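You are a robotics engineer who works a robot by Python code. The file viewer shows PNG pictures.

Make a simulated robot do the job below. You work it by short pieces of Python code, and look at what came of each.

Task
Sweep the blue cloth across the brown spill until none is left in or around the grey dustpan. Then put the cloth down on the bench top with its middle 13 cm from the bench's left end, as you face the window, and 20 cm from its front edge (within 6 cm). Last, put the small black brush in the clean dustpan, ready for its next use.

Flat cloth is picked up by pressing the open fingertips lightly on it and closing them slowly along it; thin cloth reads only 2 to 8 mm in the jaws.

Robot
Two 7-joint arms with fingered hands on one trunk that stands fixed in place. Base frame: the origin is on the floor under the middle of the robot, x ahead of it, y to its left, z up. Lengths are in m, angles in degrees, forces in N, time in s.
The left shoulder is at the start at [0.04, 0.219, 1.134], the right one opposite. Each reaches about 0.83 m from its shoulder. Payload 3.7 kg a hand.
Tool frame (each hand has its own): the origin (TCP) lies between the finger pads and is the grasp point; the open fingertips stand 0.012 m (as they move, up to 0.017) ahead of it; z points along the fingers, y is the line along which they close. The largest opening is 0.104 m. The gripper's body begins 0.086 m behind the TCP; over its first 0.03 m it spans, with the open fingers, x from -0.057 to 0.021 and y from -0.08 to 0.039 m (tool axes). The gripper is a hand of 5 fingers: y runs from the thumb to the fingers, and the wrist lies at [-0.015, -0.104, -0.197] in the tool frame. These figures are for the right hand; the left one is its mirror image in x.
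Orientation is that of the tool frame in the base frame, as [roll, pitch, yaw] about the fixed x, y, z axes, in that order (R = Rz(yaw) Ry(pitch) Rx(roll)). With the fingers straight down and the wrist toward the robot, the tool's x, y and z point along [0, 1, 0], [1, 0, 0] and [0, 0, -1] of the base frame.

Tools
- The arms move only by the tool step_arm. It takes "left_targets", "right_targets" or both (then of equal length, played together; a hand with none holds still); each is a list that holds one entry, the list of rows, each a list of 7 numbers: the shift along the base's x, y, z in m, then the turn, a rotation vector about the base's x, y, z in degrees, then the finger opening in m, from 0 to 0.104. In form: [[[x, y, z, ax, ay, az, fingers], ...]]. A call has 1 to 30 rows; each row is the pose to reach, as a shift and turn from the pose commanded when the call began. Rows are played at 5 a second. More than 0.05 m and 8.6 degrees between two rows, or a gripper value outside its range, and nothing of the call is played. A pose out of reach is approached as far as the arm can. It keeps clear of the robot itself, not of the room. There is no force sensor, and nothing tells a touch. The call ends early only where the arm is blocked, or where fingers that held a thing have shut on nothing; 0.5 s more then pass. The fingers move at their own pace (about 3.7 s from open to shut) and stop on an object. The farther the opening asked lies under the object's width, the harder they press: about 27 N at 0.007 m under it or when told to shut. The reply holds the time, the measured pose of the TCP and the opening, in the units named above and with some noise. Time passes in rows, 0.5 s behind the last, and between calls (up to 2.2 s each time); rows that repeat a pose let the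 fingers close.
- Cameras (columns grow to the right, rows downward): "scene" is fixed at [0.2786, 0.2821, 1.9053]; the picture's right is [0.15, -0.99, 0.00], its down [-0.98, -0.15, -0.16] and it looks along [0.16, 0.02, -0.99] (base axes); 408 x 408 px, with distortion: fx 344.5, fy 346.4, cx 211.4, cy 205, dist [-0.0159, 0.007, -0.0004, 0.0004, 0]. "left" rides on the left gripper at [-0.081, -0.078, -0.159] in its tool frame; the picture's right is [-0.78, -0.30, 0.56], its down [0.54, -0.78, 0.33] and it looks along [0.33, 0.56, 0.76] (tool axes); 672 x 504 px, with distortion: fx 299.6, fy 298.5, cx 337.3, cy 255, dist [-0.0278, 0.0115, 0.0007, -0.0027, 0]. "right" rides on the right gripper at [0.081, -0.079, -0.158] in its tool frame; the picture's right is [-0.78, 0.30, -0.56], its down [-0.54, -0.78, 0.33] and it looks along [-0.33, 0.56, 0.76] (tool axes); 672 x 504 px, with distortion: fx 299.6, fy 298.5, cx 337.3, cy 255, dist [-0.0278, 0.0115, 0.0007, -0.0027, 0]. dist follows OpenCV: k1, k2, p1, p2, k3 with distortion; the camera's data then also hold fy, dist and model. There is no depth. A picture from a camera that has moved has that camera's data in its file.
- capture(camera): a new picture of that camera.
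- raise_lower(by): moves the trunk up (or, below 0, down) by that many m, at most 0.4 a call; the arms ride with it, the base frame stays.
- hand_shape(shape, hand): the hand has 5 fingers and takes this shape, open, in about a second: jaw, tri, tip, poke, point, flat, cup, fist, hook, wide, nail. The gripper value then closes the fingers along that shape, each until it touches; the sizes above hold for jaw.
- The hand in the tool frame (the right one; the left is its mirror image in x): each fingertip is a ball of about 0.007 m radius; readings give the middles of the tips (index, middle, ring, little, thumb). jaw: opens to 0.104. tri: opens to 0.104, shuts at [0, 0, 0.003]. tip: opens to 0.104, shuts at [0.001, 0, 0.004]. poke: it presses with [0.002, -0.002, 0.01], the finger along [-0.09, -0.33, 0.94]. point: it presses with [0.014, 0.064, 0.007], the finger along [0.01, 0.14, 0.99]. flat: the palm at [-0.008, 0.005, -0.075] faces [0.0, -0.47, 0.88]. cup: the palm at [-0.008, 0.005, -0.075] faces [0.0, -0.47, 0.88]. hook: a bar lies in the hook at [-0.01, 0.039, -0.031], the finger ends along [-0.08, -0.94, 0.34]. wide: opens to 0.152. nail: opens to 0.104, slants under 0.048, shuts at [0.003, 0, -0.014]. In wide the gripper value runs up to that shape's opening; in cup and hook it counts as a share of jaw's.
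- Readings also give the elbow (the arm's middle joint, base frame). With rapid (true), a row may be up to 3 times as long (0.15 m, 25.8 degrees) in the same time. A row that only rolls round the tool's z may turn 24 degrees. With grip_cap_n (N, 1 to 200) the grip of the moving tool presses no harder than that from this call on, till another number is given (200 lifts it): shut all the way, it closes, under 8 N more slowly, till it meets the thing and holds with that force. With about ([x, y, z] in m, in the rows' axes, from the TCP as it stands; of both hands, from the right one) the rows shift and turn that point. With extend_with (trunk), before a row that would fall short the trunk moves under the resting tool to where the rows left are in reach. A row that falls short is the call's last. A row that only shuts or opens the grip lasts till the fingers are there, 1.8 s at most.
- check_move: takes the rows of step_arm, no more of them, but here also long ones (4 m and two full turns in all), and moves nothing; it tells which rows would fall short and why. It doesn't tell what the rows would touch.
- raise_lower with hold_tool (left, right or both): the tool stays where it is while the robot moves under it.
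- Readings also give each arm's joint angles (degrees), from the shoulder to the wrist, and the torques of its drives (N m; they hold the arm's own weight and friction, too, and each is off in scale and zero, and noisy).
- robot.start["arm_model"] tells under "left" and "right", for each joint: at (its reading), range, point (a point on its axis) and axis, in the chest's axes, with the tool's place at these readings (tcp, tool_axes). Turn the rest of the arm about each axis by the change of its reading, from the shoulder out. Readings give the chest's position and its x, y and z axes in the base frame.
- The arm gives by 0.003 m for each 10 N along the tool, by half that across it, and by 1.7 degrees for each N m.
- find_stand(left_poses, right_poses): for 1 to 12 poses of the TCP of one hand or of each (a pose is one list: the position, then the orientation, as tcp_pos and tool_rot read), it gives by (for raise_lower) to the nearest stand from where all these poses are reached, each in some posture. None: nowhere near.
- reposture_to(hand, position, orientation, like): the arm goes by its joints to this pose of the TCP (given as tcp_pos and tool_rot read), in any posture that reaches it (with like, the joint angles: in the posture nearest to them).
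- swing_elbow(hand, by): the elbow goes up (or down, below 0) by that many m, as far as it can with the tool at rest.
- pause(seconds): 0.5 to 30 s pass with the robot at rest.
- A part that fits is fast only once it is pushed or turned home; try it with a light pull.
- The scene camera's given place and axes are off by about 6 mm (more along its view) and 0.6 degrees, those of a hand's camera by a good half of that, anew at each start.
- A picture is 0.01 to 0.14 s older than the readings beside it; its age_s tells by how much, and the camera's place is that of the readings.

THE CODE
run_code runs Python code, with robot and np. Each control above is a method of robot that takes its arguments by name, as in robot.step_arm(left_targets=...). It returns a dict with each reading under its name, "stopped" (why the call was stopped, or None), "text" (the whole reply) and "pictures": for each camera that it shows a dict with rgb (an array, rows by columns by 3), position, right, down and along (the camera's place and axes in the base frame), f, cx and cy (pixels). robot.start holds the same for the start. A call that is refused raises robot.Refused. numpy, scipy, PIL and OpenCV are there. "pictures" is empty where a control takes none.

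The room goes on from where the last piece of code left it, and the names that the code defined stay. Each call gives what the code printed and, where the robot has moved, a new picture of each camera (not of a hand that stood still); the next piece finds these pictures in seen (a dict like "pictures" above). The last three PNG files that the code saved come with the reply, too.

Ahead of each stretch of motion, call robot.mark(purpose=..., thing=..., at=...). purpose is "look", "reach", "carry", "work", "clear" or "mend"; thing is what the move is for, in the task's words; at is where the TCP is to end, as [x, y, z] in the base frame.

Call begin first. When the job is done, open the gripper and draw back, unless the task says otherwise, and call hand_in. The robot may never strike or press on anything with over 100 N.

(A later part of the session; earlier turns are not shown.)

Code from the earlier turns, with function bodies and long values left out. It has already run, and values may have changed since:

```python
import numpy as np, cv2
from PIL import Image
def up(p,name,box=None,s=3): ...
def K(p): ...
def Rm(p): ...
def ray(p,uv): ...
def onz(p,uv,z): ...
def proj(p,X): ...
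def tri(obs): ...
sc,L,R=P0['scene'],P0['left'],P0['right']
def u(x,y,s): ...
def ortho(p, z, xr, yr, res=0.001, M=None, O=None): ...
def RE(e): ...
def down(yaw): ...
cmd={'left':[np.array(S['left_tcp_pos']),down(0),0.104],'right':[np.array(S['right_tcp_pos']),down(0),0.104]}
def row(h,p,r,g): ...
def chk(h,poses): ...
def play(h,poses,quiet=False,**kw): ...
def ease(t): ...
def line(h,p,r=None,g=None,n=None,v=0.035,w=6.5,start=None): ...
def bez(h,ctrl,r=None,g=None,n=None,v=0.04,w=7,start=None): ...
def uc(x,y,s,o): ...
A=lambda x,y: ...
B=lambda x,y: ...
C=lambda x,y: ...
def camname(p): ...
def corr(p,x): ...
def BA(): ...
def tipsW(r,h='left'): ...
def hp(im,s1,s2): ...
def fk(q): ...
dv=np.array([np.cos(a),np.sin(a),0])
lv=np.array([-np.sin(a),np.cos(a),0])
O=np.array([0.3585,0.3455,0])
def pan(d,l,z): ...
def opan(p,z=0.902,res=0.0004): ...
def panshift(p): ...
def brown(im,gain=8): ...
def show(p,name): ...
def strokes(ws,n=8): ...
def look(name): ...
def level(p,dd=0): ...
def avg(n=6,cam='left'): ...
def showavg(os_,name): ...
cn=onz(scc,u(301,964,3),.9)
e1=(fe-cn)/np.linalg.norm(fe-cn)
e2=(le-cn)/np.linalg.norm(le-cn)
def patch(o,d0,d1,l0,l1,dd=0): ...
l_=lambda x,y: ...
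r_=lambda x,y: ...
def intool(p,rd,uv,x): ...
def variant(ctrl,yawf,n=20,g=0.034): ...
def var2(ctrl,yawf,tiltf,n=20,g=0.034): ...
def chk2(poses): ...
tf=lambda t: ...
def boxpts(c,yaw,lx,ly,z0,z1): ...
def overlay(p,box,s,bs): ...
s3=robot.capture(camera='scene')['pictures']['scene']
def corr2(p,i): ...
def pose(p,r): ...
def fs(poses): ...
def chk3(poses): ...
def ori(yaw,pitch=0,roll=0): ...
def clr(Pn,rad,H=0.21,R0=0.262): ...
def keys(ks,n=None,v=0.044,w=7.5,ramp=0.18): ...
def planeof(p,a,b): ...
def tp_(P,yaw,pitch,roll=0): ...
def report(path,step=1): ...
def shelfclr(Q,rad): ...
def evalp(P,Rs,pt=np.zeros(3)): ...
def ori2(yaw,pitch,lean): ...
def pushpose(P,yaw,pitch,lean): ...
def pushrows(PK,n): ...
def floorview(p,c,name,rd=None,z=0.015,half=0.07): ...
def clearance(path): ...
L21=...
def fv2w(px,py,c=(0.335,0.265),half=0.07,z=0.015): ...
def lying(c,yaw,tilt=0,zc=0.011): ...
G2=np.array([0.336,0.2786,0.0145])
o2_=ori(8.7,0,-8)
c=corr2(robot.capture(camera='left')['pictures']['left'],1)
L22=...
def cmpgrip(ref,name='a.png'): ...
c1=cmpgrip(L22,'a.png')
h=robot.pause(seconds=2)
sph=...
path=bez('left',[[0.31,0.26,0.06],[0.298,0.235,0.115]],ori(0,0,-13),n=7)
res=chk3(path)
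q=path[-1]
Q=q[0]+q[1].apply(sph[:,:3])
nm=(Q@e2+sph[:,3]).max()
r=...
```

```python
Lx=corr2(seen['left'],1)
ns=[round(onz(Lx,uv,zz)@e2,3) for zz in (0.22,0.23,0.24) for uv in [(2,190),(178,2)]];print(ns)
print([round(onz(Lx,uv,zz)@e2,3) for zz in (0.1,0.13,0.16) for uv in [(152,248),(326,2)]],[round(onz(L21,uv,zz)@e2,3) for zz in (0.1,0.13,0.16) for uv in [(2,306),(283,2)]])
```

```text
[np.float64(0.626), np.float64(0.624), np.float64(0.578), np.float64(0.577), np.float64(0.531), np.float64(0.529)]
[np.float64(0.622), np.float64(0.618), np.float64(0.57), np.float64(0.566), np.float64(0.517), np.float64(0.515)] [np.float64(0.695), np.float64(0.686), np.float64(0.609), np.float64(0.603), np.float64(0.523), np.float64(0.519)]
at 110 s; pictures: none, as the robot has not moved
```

```python
z0=r['chest position'][2]
h=robot.raise_lower(by=0.4);print(h['text']);c4=cmpgrip(c1)
cmd['left'][0]=cmd['left'][0]+[0,0,0.4]
```

```text
time: 115.7
left_tcp_pos: [0.2983, 0.2363, 0.5139]
left_tool_rot: [179.9, 13.1, 89.8]
left_gripper_width: 0.0587
left_shape: jaw
left_fingertips: [[-0.0075, 0.0407, 0.0047], [0.0113, 0.0402, 0.0035], [0.0277, 0.0352, 0.0002], [0.0426, 0.0361, -0.0118], [0.0, -0.0332, 0.0032]]
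left_joint angles: [0.6, 44.1, -60.8, 80.9, -32.9, -20.3, 105.7]
left_joint torques: [4.54, 5.54, 2.29, 5.63, -0.15, -0.01, -0.16]
left_elbow: [0.0551, 0.4302, 0.9226]
right_tcp_pos: [0.3572, 0.0442, 1.2366]
right_tool_rot: [-179.9, 0.0, 89.8]
right_gripper_width: 0.1039
right_shape: jaw
right_fingertips: [[0.0055, 0.0585, 0.0023], [-0.0109, 0.06, 0.0037], [-0.0288, 0.0584, 0.0006], [-0.0432, 0.0568, -0.0195], [0.0004, -0.0581, 0.002]]
right_joint angles: [137.7, 11.4, -85.4, 99.5, -78.5, 94.9, -91.0]
right_joint torques: [9.27, 1.97, 3.66, -4.95, -0.75, -0.13, -0.27]
right_elbow: [0.2534, -0.2628, 1.3991]
trunk travel left (down, up): [-0.401, 0.071]
chest position: [0.0005, 0.0021, 1.162]
chest axes: [[1.0, 0.0, -0.0007], [0.0, 1.0, -0.0015], [0.0007, 0.0015, 1.0]]
label (np.float64(331.3), np.float64(301.9), 262) (np.float64(331.2), np.float64(301.7), 264)
at 116 s; pictures: scene, right, left, a.png
```

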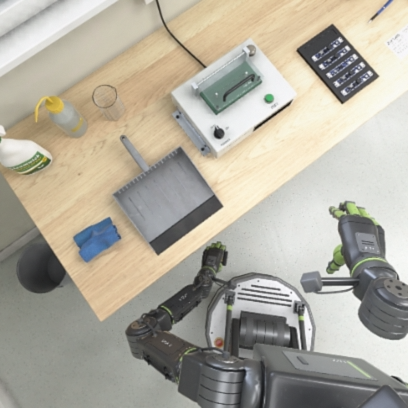

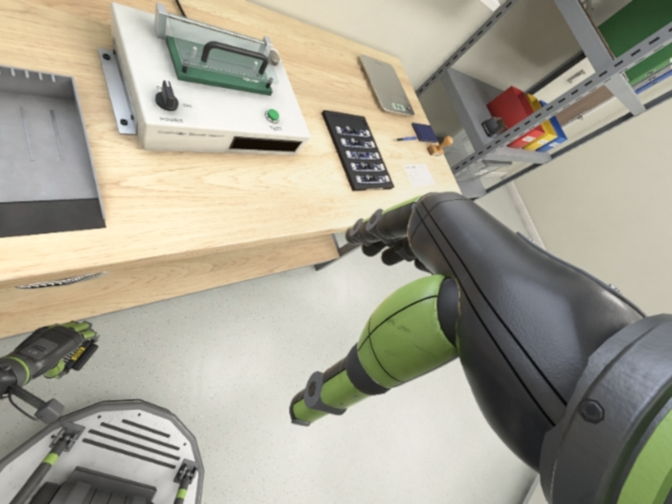

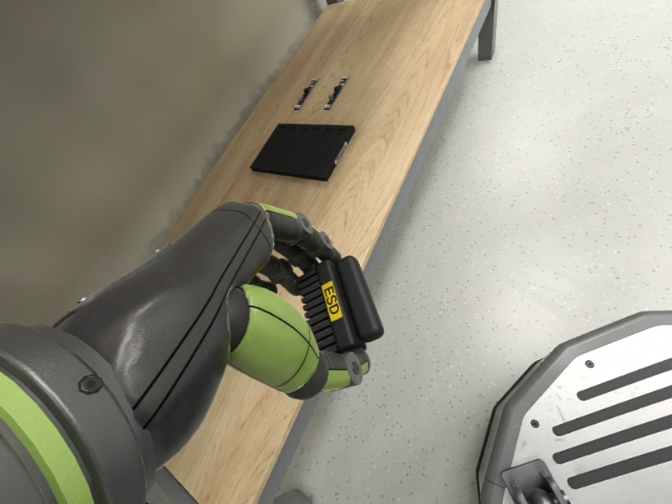

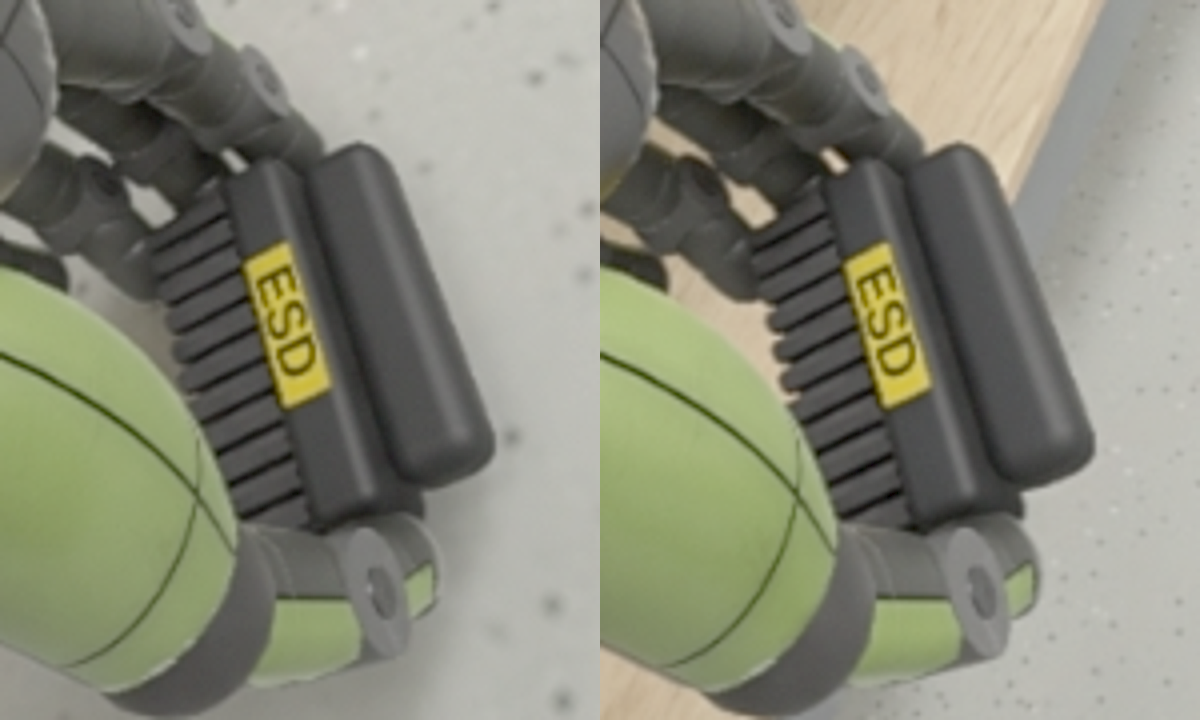

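```python
h=robot.raise_lower(by=0.069);print(h['left_tcp_pos'],h['left_elbow'],h['chest position'],h['stopped'])
cmd['left'][0]=cmd['left'][0]+[0,0,0.069];print(cmd['left'][0])
g=0.056;p0=cmd['left'][0]
def benchclr(q):
    Q=q[0]+q[1].apply(sph[:,:3]);a_=0.435-Q@e2;z_=np.maximum(Q[:,2]-0.9,0.72-Q[:,2])
    return (np.where((a_>0)&(z_>0),np.hypot(a_,z_),np.maximum(a_,z_))-sph[:,3]).min()
up1=[[*p0,0,0,-13,g],[0.385,0.07,0.68,-22,12,-10,g],[0.46,0.0,0.87,-22,22,-8,g],[0.485,0.03,0.985,-12,22,-8,g]]
A1=keys(up1,v=0.036);print(len(A1),[round(benchclr(q),3) for q in A1])
for yaw in (44.5,25):
    A2=keys([up1[-1],[0.475,0.25,1.0,15,12,-8,g],[*pan(0.122,-0.02,0.985),yaw-4,2,-8,g],[*pan(0.127,0,0.94),yaw,0,-8,g]],v=0.036)
    Pq=pan(0.127,0,0.917)
    print(yaw,len(A2),chk3(A1[1::2]+A2[1::2]+[(Pq,ori(yaw,0,-8),g),(Pq+[0,0,.04],ori(yaw,0,20),g),(Pq,ori(yaw,0,42),g),(Pq+[0,0,.02],ori(yaw,0,0),g),(Pq+[0,0,.01],ori(yaw,0,-47),g),(Pq+[-0.04,0.04,.12],ori(yaw,0,-30),g)]))
```

```text
[0.2997, 0.2362, 0.5829] [0.0491, 0.4288, 0.9959] [0.0009, 0.0021, 1.2308] None
[0.298 0.235 0.584]
19 [np.float64(0.03), np.float64(0.033), np.float64(0.035), np.float64(0.033), np.float64(0.032), np.float64(0.033), np.float64(0.04), np.float64(0.043), np.float64(0.046), np.float64(0.049), np.float64(0.05), np.float64(0.05), np.float64(0.048), np.float64(0.048), np.float64(0.048), np.float64(0.063), np.float64(0.078), np.float64(0.085), np.float64(0.087)]
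44.5 15 every row is in reach
25 15 every row is in reach
at 117 s; pictures: scene, right, left
```

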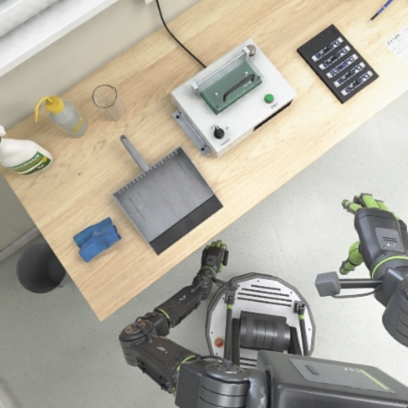

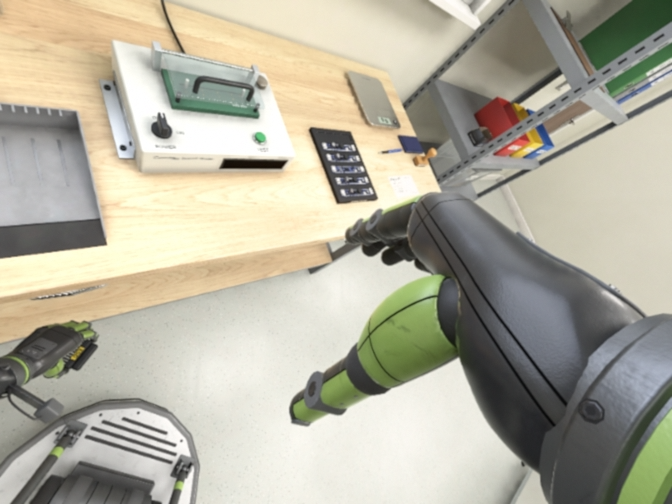

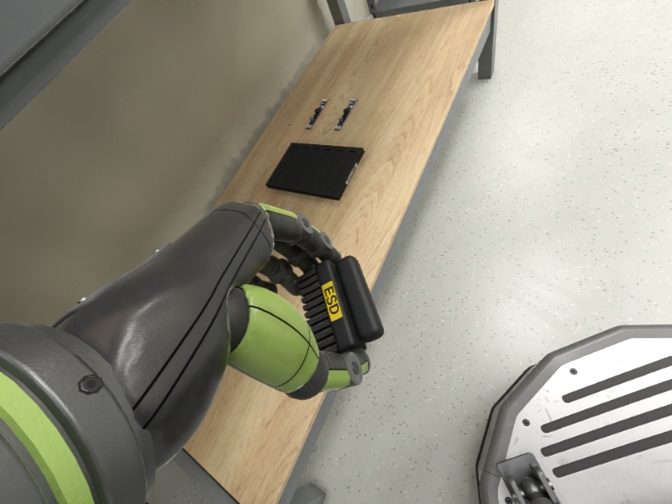

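```python
robot.mark(purpose='mend',thing='small black brush',at=[0.485,0.03,0.985])
r=play('left',A1);print(r['left_elbow'])
if not r['stopped'] and abs(r['left_gripper_width']-0.0587)<0.002:
    A2=keys([up1[-1],[0.47,0.25,1.0,15,12,-8,g],[*pan(0.115,-0.005,0.98),40,2,-8,g],[*pan(0.117,0.018,0.935),44.5,0,-8,g]],v=0.034)
    robot.mark(purpose='carry',thing='small black brush',at=list(map(float,pan(0.117,0.018,0.917))))
    r=play('left',A2);print(r['left_elbow']);c5=cmpgrip(c1)
```

```text
t 122.0 cmd [0.485 0.03  0.985] tcp [0.4851, 0.0298, 0.985] [157.6, 7.7, 74.8] w 0.0586
  tips [[-0.0057, 0.0411, 0.0036], [0.0113, 0.0402, 0.0035], [0.0277, 0.0352, 0.0002], [0.0426, 0.0361, -0.0118], [0.0011, -0.0331, 0.0027]]
  q [52.0, 35.4, -70.5, 123.5, 9.9, -71.7, 71.7] tau [11.24, 0.83, 4.58, 4.71, -0.65, 0.73, -0.08] chest [0.0024, 0.0017, 1.2322]
[0.2563, 0.3868, 1.0753]
t 125.9 cmd [0.4293 0.4403 0.935 ] tcp [0.4295, 0.4405, 0.9353] [179.7, 7.8, 134.8] w 0.0586
  tips [[-0.0057, 0.0411, 0.0036], [0.0113, 0.0402, 0.0035], [0.0277, 0.0352, 0.0002], [0.0426, 0.0361, -0.0118], [0.0011, -0.0331, 0.0027]]
  q [37.9, 85.0, -56.3, 118.2, 38.6, -65.4, 94.2] tau [6.74, 7.91, 4.85, 2.48, -0.45, 0.33, -0.16] chest [0.0017, 0.0033, 1.2332]
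[0.0782, 0.5356, 1.2029]
label (np.float64(331.3), np.float64(301.9), 262) (np.float64(331.8), np.float64(304.3), 197)
at 126 s; pictures: scene, left, a.png
```

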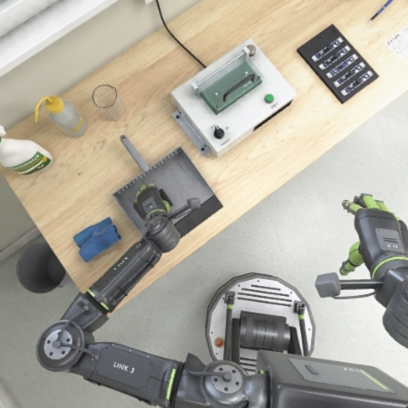

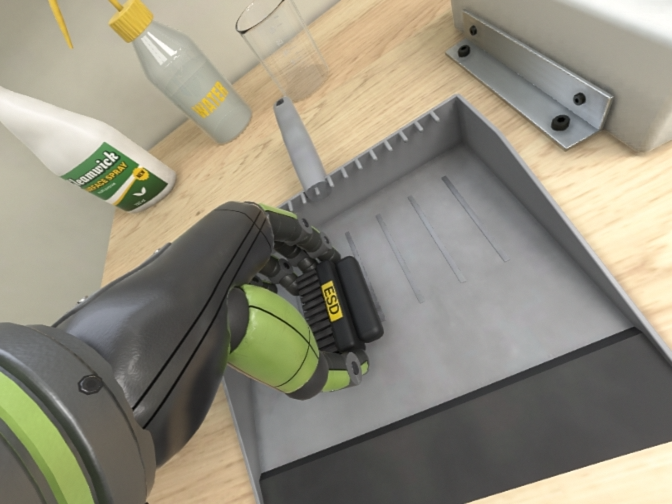

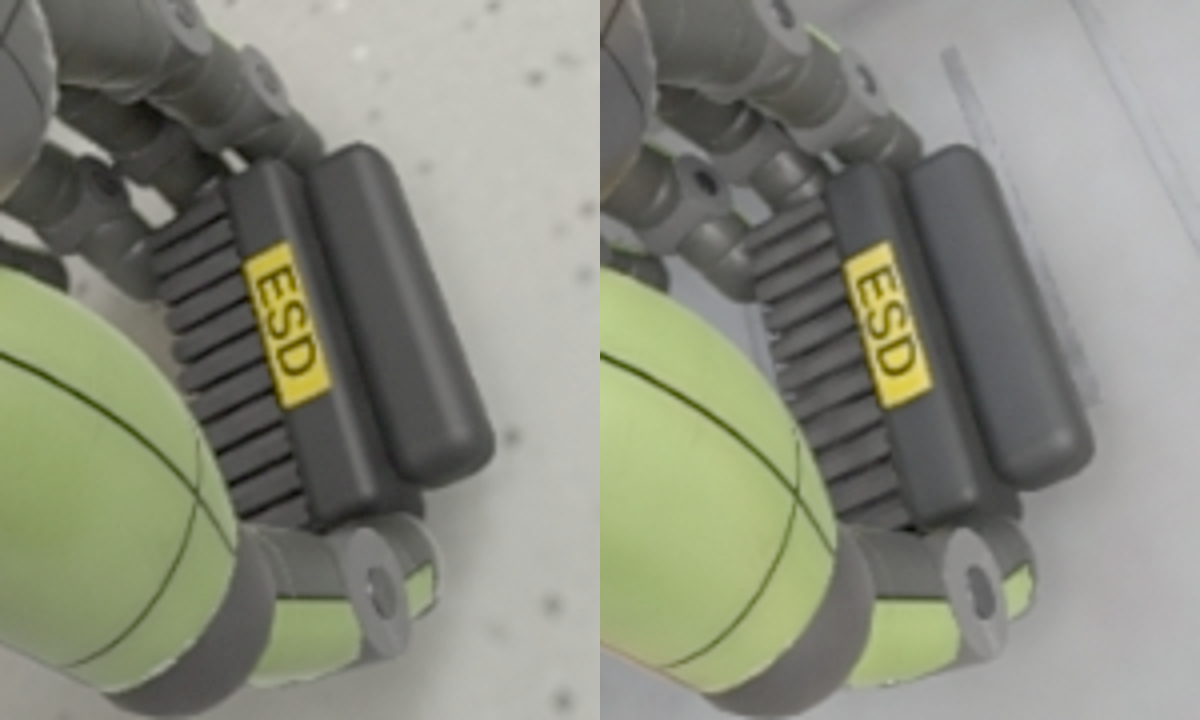

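```python
Pl=pan(0.117,0.018,0.917);ol=ori(44.5,0,-8)
r=play('left',line('left',Pl,n=4))
robot.mark(purpose='mend',thing='small black brush',at=list(map(float,pan(0.12,0.015,0.916))))
rows=[(Pl,ol,g_) for g_ in (0.063,0.07,0.078,0.08)]
rows+=bez('left',[Pl+[0,0,0.035],pan(0.118,0.0,0.962)],ori(44.5,0,20),0.09,start=rows[-1],n=7)
r=play('left',rows)
h=robot.hand_shape(shape='tip',hand='left');print(h['left_tcp_pos'],h['left_fingertips'],h['left_gripper_width'])
```

```text
t 127.0 cmd [0.4293 0.4403 0.917 ] tcp [0.4293, 0.4414, 0.9173] [179.5, 8.0, 134.5] w 0.0586
  tips [[-0.0057, 0.0411, 0.0036], [0.0113, 0.0402, 0.0035], [0.0277, 0.0352, 0.0002], [0.0426, 0.0361, -0.0118], [0.0011, -0.0331, 0.0027]]
  q [36.1, 84.0, -57.4, 116.9, 35.9, -63.5, 95.8] tau [6.2, 7.21, 4.44, 2.19, -0.31, 0.18, -0.14] chest [0.0016, 0.0033, 1.2332]
t 130.3 cmd [0.4427 0.4282 0.962 ] tcp [0.4429, 0.4293, 0.9609] [-180.0, -20.2, 134.6] w 0.0899
  tips [[-0.0065, 0.0518, 0.0045], [0.0116, 0.0523, 0.0041], [0.0265, 0.0519, 0.0011], [0.042, 0.0492, -0.0145], [0.0005, -0.0533, 0.0034]]
  q [54.8, 63.7, -61.4, 109.5, 35.0, -104.9, 73.6] tau [9.8, 4.65, 4.41, 2.41, -0.62, -0.32, -0.11] chest [0.0027, 0.0026, 1.2332]
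[0.4426, 0.4296, 0.9606] [[-0.0009, 0.0567, 0.0028], [0.0094, -0.0036, -0.0451], [0.0262, -0.0065, -0.0507], [0.0355, -0.0102, -0.0545], [-0.0001, -0.0592, 0.002]] 0.0964
at 131 s; pictures: scene, left
```

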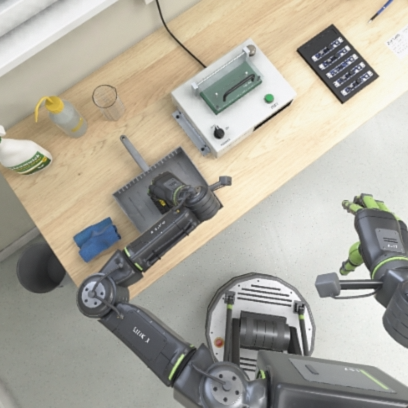

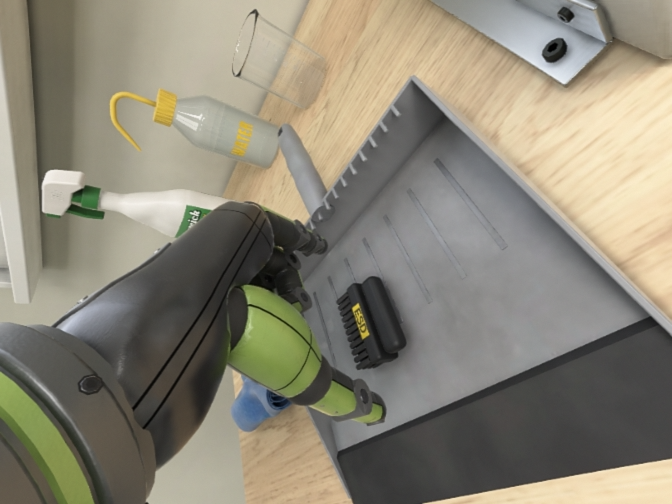

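```python
L23=corr2(seen['left'],1)
cB=pan(0.1215,0.018,0)
bs=lying(cB,44.5,zc=0.9135)
Image.fromarray(overlay(L23,(315,265,425,380),8,bs)).save('a.png')
Image.fromarray(overlay(L23,(230,190,400,440),4,[])).save('b.png')
def grasp_at(c,roll,g_,yaw=44.5):
    o=ori(yaw,0,roll);return (np.array(c)-o.apply([0,0.002,0.0035]),o,g_)
seq=[grasp_at(pan(.1215,.017,.914),42,0.076),grasp_at(pan(.1215,.016,.931),0,0.057),grasp_at(pan(.1215,.015,.925),-47,0.057)]
print(chk3(seq))
for q in seq:
    Q=q[0]+q[1].apply(sph[:8,:3]);print(np.c_[(Q-O)@dv,(Q-O)@lv,Q[:,2]-sph[:8,3]].round(3).tolist())
```

```text
every row is in reach
[[0.034, -0.163, 0.96], [0.035, -0.126, 0.985], [0.016, -0.106, 1.021], [0.049, -0.077, 1.0], [0.08, -0.051, 0.977], [0.12, -0.016, 0.978], [0.12, -0.042, 0.955], [0.075, -0.019, 0.938]]
[[0.033, -0.07, 1.08], [0.034, -0.029, 1.074], [0.015, 0.031, 1.08], [0.048, 0.031, 1.047], [0.079, 0.031, 1.015], [0.119, 0.051, 0.994], [0.119, 0.016, 0.994], [0.074, 0.016, 0.968]]
[[0.034, 0.083, 1.081], [0.034, 0.104, 1.049], [0.016, 0.172, 0.999], [0.048, 0.14, 0.981], [0.08, 0.112, 0.96], [0.12, 0.104, 0.935], [0.12, 0.08, 0.96], [0.075, 0.054, 0.945]]
at 133 s; pictures: scene, a.png, b.png
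```

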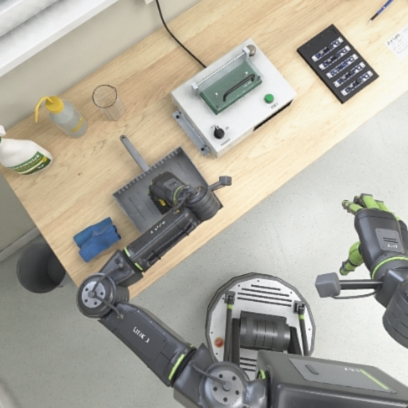

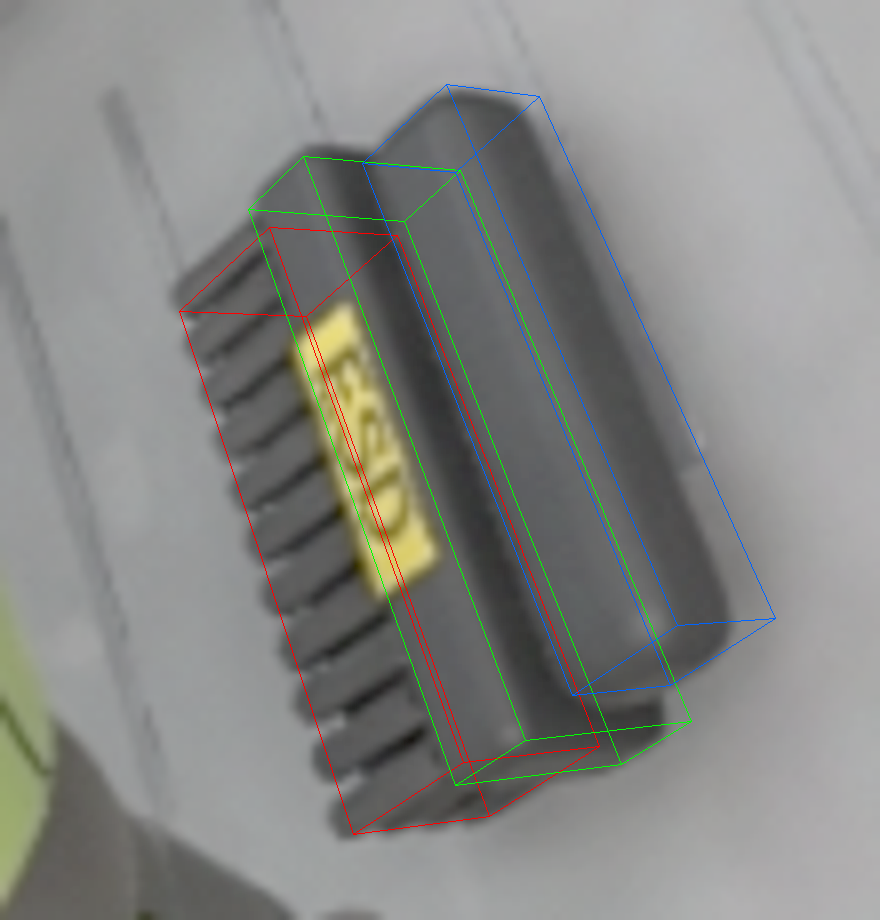

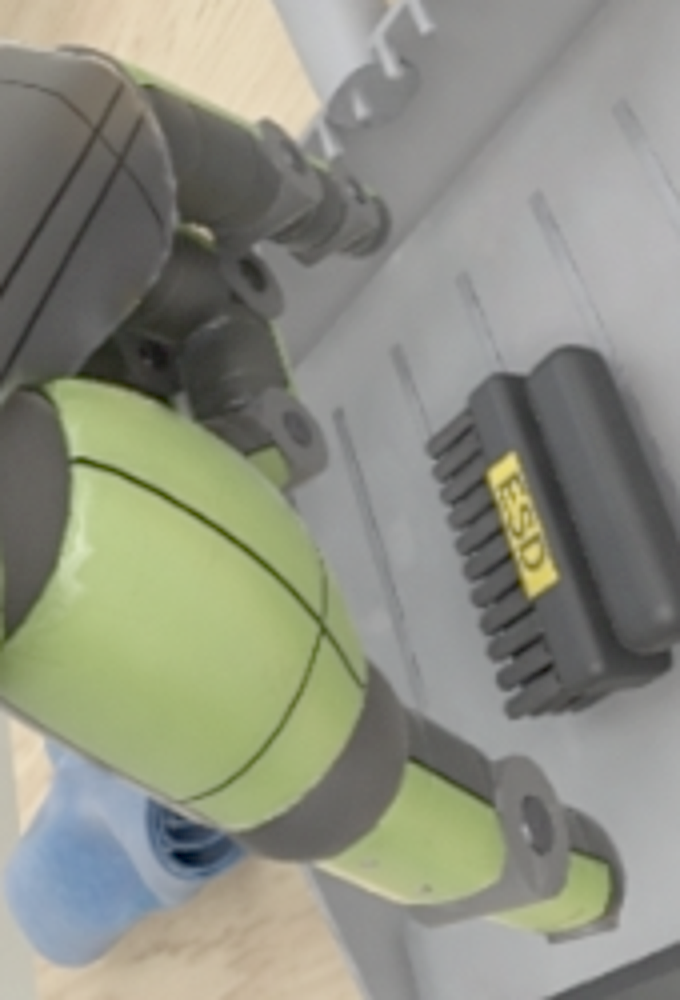

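```python
print([intool(seen['left'],h,uv,0.002) for uv in [(292.5,260),(304,296)]])
offs=np.array([0,-0.001,0.001])
gp=grasp_at(pan(.122,.018,.9138)+offs,42,0.078)
p0=cmd['left'][0]
path=bez('left',[gp[0]+[0,0,0.03]-0.008*lv,gp[0]],gp[1],0.078,n=7)
r=play('left',path);tw=tipsW(r)[[0,4]];tl=np.c_[(tw-O)@dv,(tw-O)@lv,tw[:,2]];print(tl)
c=corr2(robot.capture(camera='left')['pictures']['left'],1);Image.fromarray(overlay(c,(270,210,420,400),5,lying(pan(.122,.018,0),44.5,zc=.9135))).save('a.png')
if abs(tl[:,1].mean()-0.018)<0.002 and abs(tl[:,2].mean()-0.9138)<0.002 and not r['stopped']:
    r=play('left',[(gp[0],gp[1],g_) for g_ in (0.072,0.066,0.061,0.056,0.056)]);tw=tipsW(r)[[0,4]];print(np.c_[(tw-O)@dv,(tw-O)@lv,tw[:,2]])
    L24=corr2(robot.capture(camera='left')['pictures']['left'],1);Image.fromarray(overlay(L24,(270,210,420,400),5,[])).save('b.png')
```

```text
[array([ 0.002 ,  0.0321, -0.0308]), array([ 0.002 ,  0.006 , -0.0289])]
t 137.3 cmd [0.4331 0.4398 0.9174] tcp [0.4339, 0.4402, 0.9179] [-180.0, -41.9, 134.6] w 0.0807
  tips [[-0.0005, 0.0472, 0.0039], [0.0093, -0.0045, -0.0472], [0.0253, -0.0063, -0.0546], [0.0356, -0.0079, -0.0618], [0.0001, -0.0449, 0.0023]]
  q [55.5, 52.7, -71.9, 97.0, 24.6, -114.8, 65.0] tau [10.74, 4.24, 4.25, 3.38, -0.52, -0.56, -0.01] chest [0.0028, 0.0025, 1.2332]
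[[0.1674 0.017  0.9147]
 [0.0753 0.0162 0.9163]]
t 139.0 cmd [0.4331 0.4398 0.9174] tcp [0.4338, 0.4403, 0.9178] [-180.0, -41.9, 134.6] w 0.0575
  tips [[0.0003, 0.039, 0.0041], [0.0095, -0.0025, -0.0577], [0.0256, -0.0048, -0.0637], [0.0373, -0.0059, -0.0701], [0.0006, -0.0346, 0.0029]]
  q [55.5, 52.8, -71.9, 97.0, 24.6, -114.7, 65.0] tau [11.25, 3.72, 4.28, 2.96, -0.54, -0.71, -0.05] chest [0.0027, 0.0025, 1.2332]
[[0.1591 0.0179 0.9149]
 [0.0855 0.0172 0.916 ]]
at 139 s; pictures: scene, left, a.png, b.png
```

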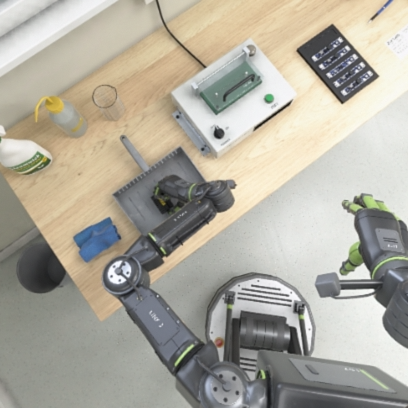

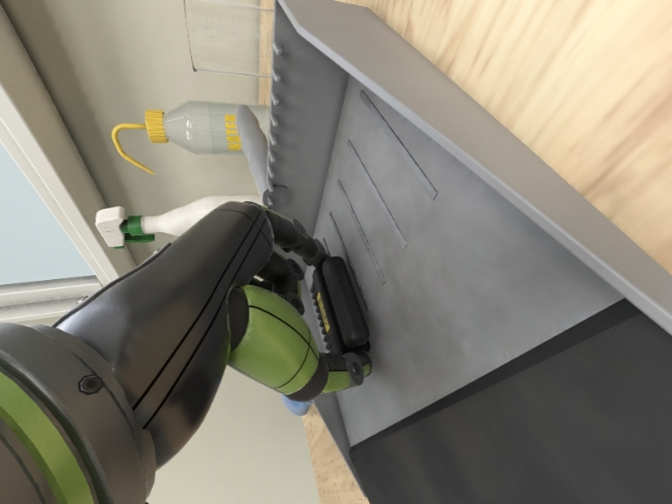

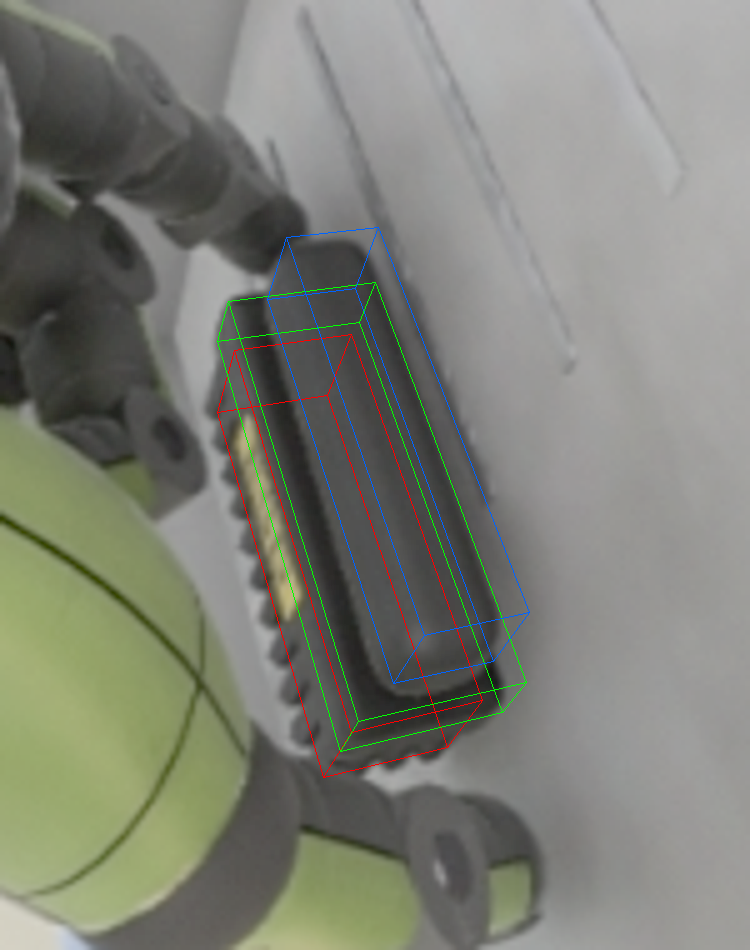

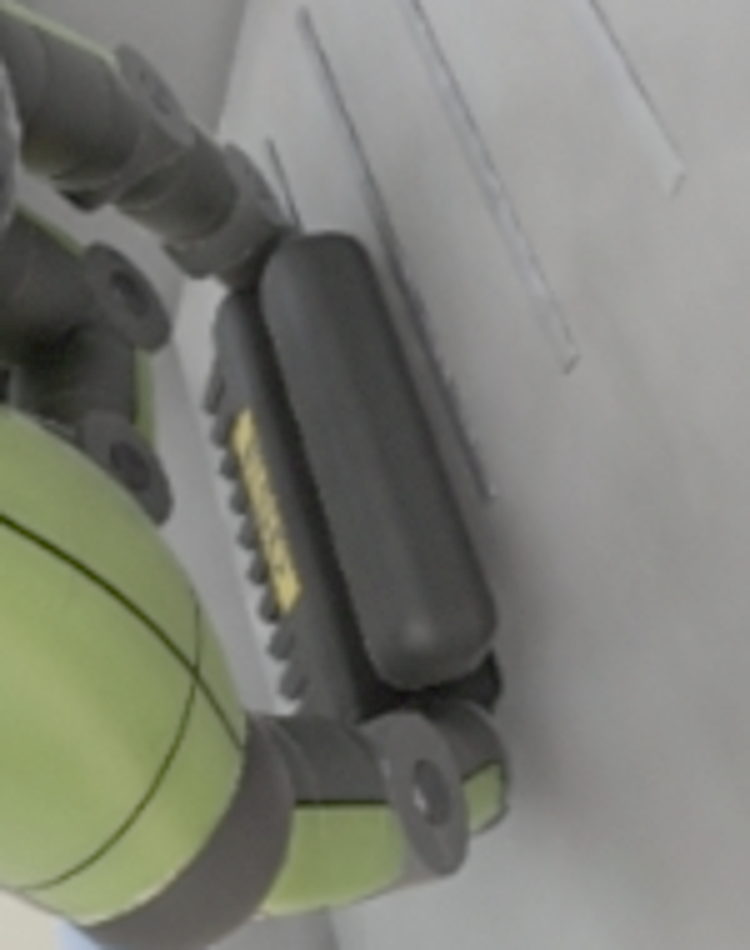

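```python
n=18;rows=[]
for s,t in zip(ease(np.arange(1,n+1)/n),np.arange(1,n+1)/n):
    th=np.radians(89.5*s);zc=0.902+0.023*np.sin(th)+0.013*np.cos(th)+0.003*min(1,t*6)+0.002*np.sin(np.pi*t)
    rows.append(grasp_at(pan(.122,.018-0.031*s,zc)+[0,-0.001,0],42-89.5*s,0.056))
robot.mark(purpose='mend',thing='small black brush',at=list(map(float,rows[-1][0]-[0,0,0.003])))
res=chk3(rows);print(res)
if res.startswith('every'):
    r=play('left',rows);tw=tipsW(r)[[0,4]];print(np.c_[(tw-O)@dv,(tw-O)@lv,tw[:,2]],r['left_elbow']);c6=cmpgrip(L24)
```

```text
every row is in reach
t 143.4 cmd [0.4514 0.4212 0.9305] tcp [0.4506, 0.4226, 0.9291] [179.9, 47.2, 134.5] w 0.059
  tips [[0.0003, 0.039, 0.0041], [0.0091, -0.0018, -0.059], [0.0253, -0.0036, -0.0647], [0.0378, -0.0046, -0.0705], [-0.0003, -0.0346, 0.0027]]
  q [30.1, 92.5, -69.0, 112.2, -17.5, -21.3, 168.2] tau [5.77, 9.11, 4.71, 2.27, -0.21, -0.5, -0.18] chest [0.0019, 0.0021, 1.2329]
[[ 0.1587 -0.0123  0.9261]
 [ 0.0851 -0.0118  0.9274]] [0.0443, 0.5348, 1.2317]
label None None
at 143 s; pictures: scene, left, a.png
```

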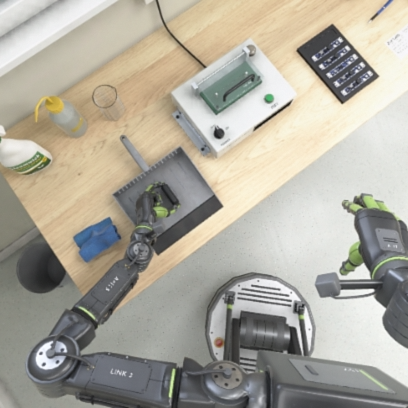

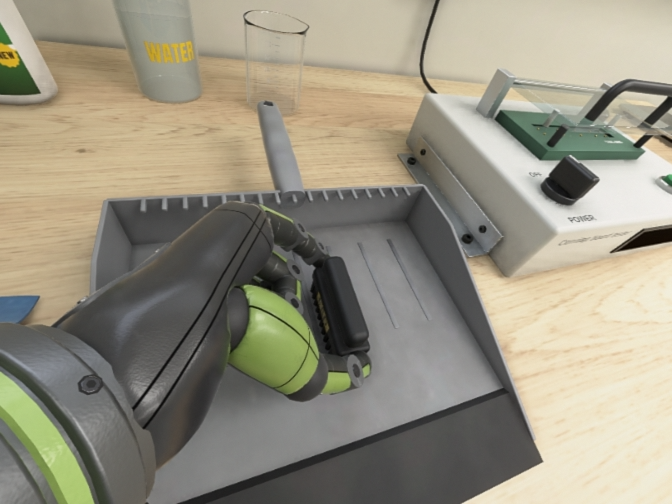

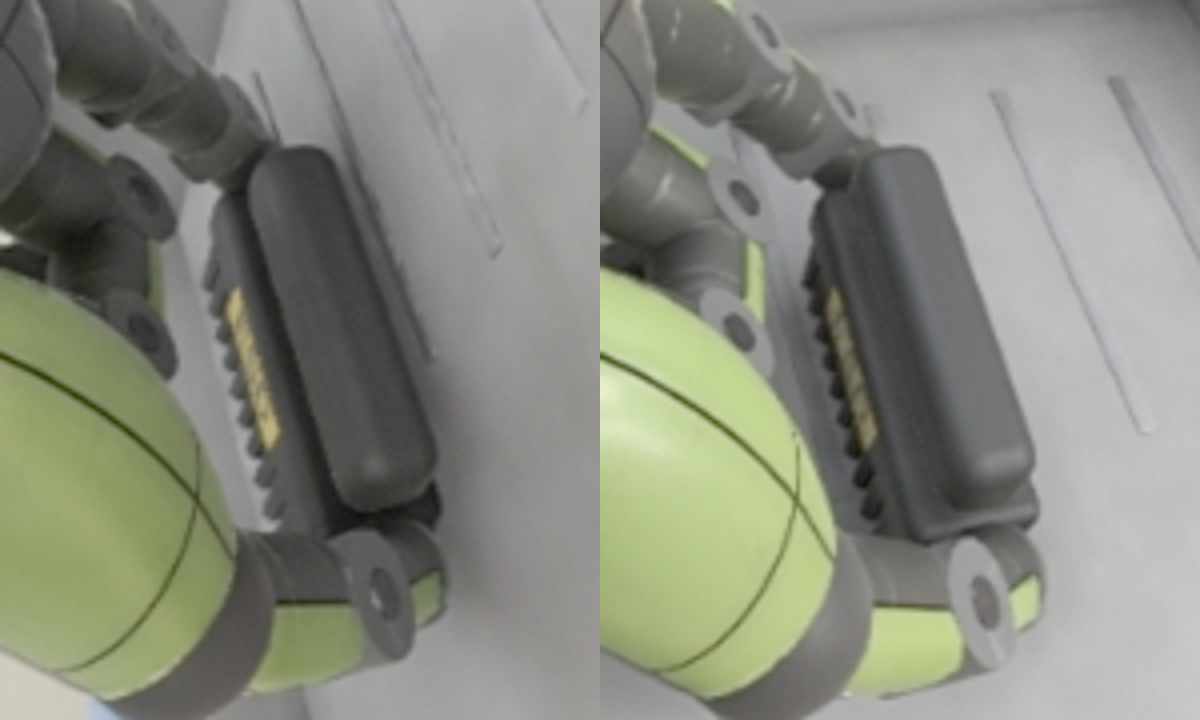

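```python
p0,o0_,_=cmd['left'];Pd=p0-[0,0,0.0022]
ret=bez('left',[Pd+[0,0,0.06]+0.025*lv,pan(0.07,0.055,1.10)],ori(44.5,0,-25),0.09,start=(Pd,o0_,0.082),n=10)
res=chk3([(Pd,o0_,0.056)]+ret);print(res)
if res.startswith('every'):
    robot.mark(purpose='carry',thing='small black brush',at=list(map(float,Pd)))
    r=play('left',[(Pd,o0_,0.056)])
    robot.mark(purpose='clear',thing='small black brush',at=list(map(float,ret[-1][0])))
    r=play('left',[(Pd,o0_,g_) for g_ in (0.062,0.068,0.075,0.082)]+ret)
```

```text
every row is in reach
t 143.9 cmd [0.4514 0.4212 0.9283] tcp [0.4522, 0.4217, 0.9282] [179.7, 47.2, 134.4] w 0.059
  tips [[0.0003, 0.039, 0.0041], [0.0091, -0.0018, -0.059], [0.0253, -0.0036, -0.0647], [0.0378, -0.0046, -0.0705], [-0.0009, -0.0348, 0.0031]]
  q [30.1, 92.4, -69.1, 112.1, -17.9, -21.3, 168.5] tau [5.1, 8.51, 4.17, 1.74, -0.26, -0.27, -0.13] chest [0.0018, 0.002, 1.233]
t 147.9 cmd [0.3699 0.4338 1.1   ] tcp [0.3716, 0.4361, 1.1004] [179.8, 25.1, 134.5] w 0.0897
  tips [[0.0007, 0.0517, 0.0042], [0.0094, -0.0029, -0.047], [0.0248, -0.0073, -0.0553], [0.0357, -0.0092, -0.0616], [-0.0004, -0.0523, 0.0039]]
  q [10.3, 141.9, -40.1, 132.6, 44.3, -13.3, 131.5] tau [3.99, 7.71, 3.15, -3.25, -0.1, -0.02, -0.07] chest [0.0014, 0.0018, 1.2332]
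at 148 s; pictures: scene, left
```

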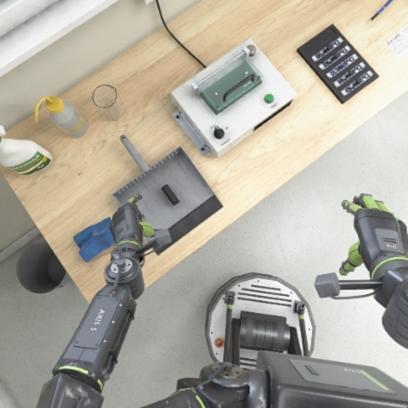

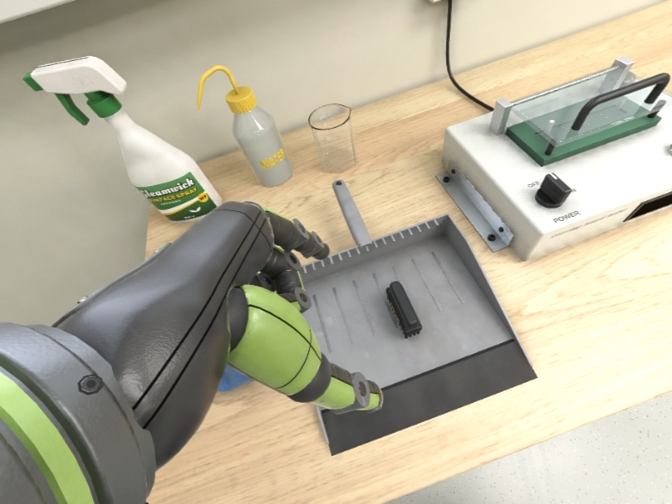

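```python
Lf=corr2(seen['left'],1);sf=seen['scene']
print('pan shift mm',panshift(sf))
cB=pan(0.122,-0.0135,0)
bs=[boxpts(cB,134.5,.058,.02,.902,.92),boxpts(cB,134.5,.062,.024,.92,.93),boxpts(cB,134.5,.056,.013,.93,.947)]
Image.fromarray(overlay(Lf,(290,200,550,460),4,bs)).save('a.png')
o=ortho(corr2(sf,0),0.908,(0.2,0.42),(0.5,0.74),0.001).astype(int);m=(o[...,2]-o[...,0]>45);ii,jj=np.nonzero(m);cc=np.array([0.42-ii.mean()*.001,0.74-jj.mean()*.001,.9])-cn;print('cloth (visible part)',cc@e1,cc@e2)
o=ortho(corr2(s3,0),0.908,(0.2,0.42),(0.5,0.74),0.001).astype(int);m=(o[...,2]-o[...,0]>45);ii,jj=np.nonzero(m);cc=np.array([0.42-ii.mean()*.001,0.74-jj.mean()*.001,.9])-cn;print('cloth (whole, earlier)',cc@e1,cc@e2)
a0,a1=np.asarray(sc['rgb']).astype(int),np.asarray(sf['rgb']).astype(int)
Image.fromarray(np.hstack([a0,a1,np.clip(abs(a0-a1)*3,0,255)]).astype(np.uint8)).resize((1836,612),Image.BICUBIC).save('b.png')
```

```text
pan shift mm [(6.0, -1.0, 0.98), (5.0, 0.0, 0.99), (4.5, 0.0, 1.0), (4.5, 0.5, 0.99)]
cloth (visible part) 0.11986235304456773 0.19837549125428003
cloth (whole, earlier) 0.12335925183788461 0.19688638651175364
at 148 s; pictures: a.png, b.png
```

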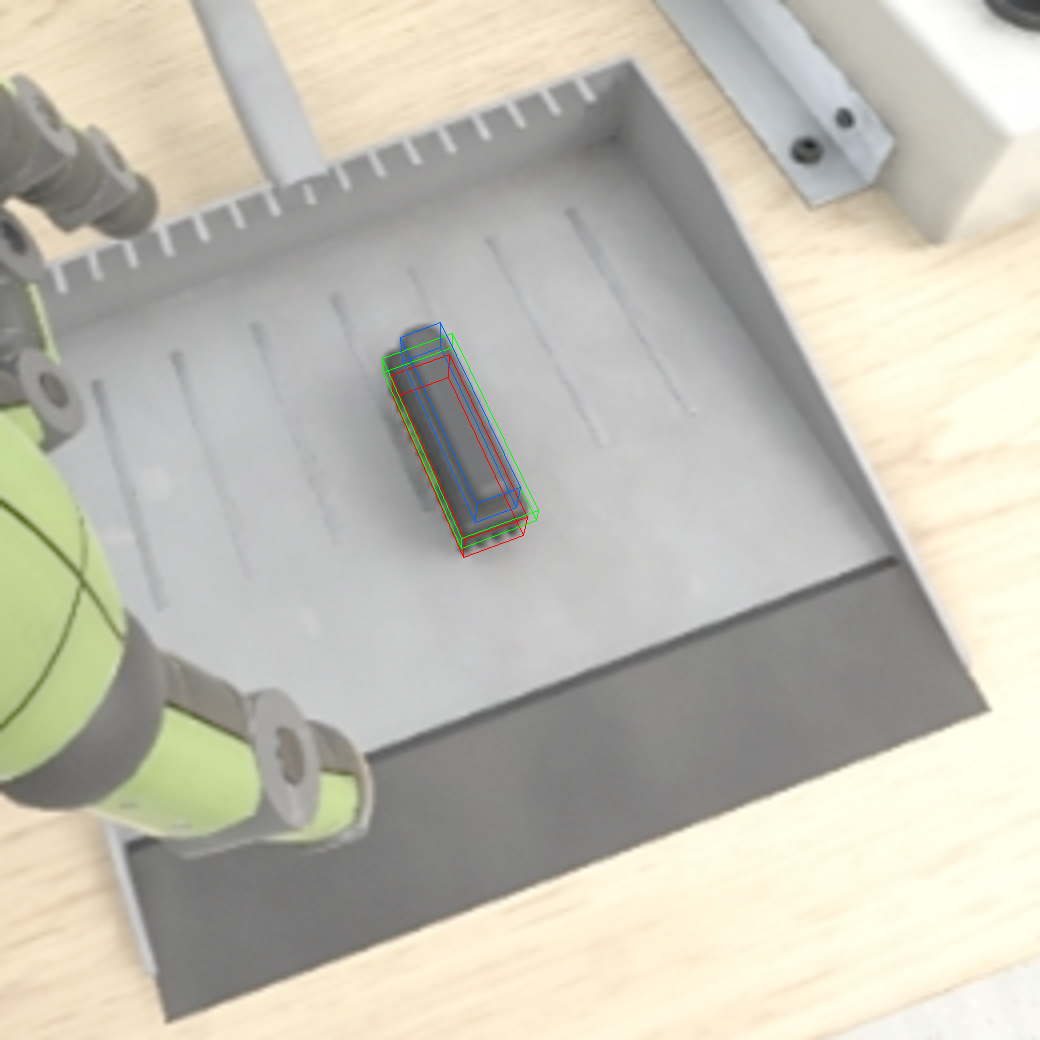

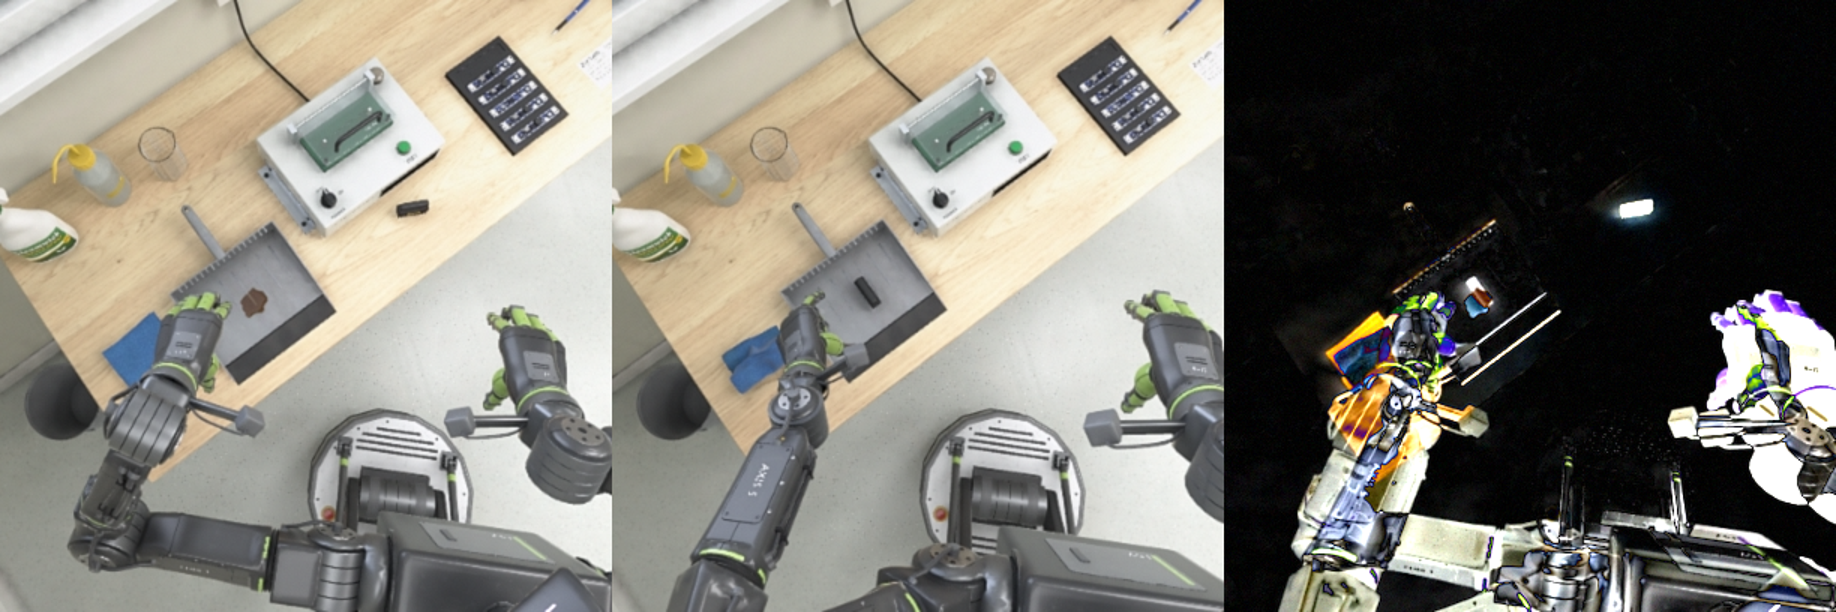

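Request:
hand_in()

```text
Handed in.
```

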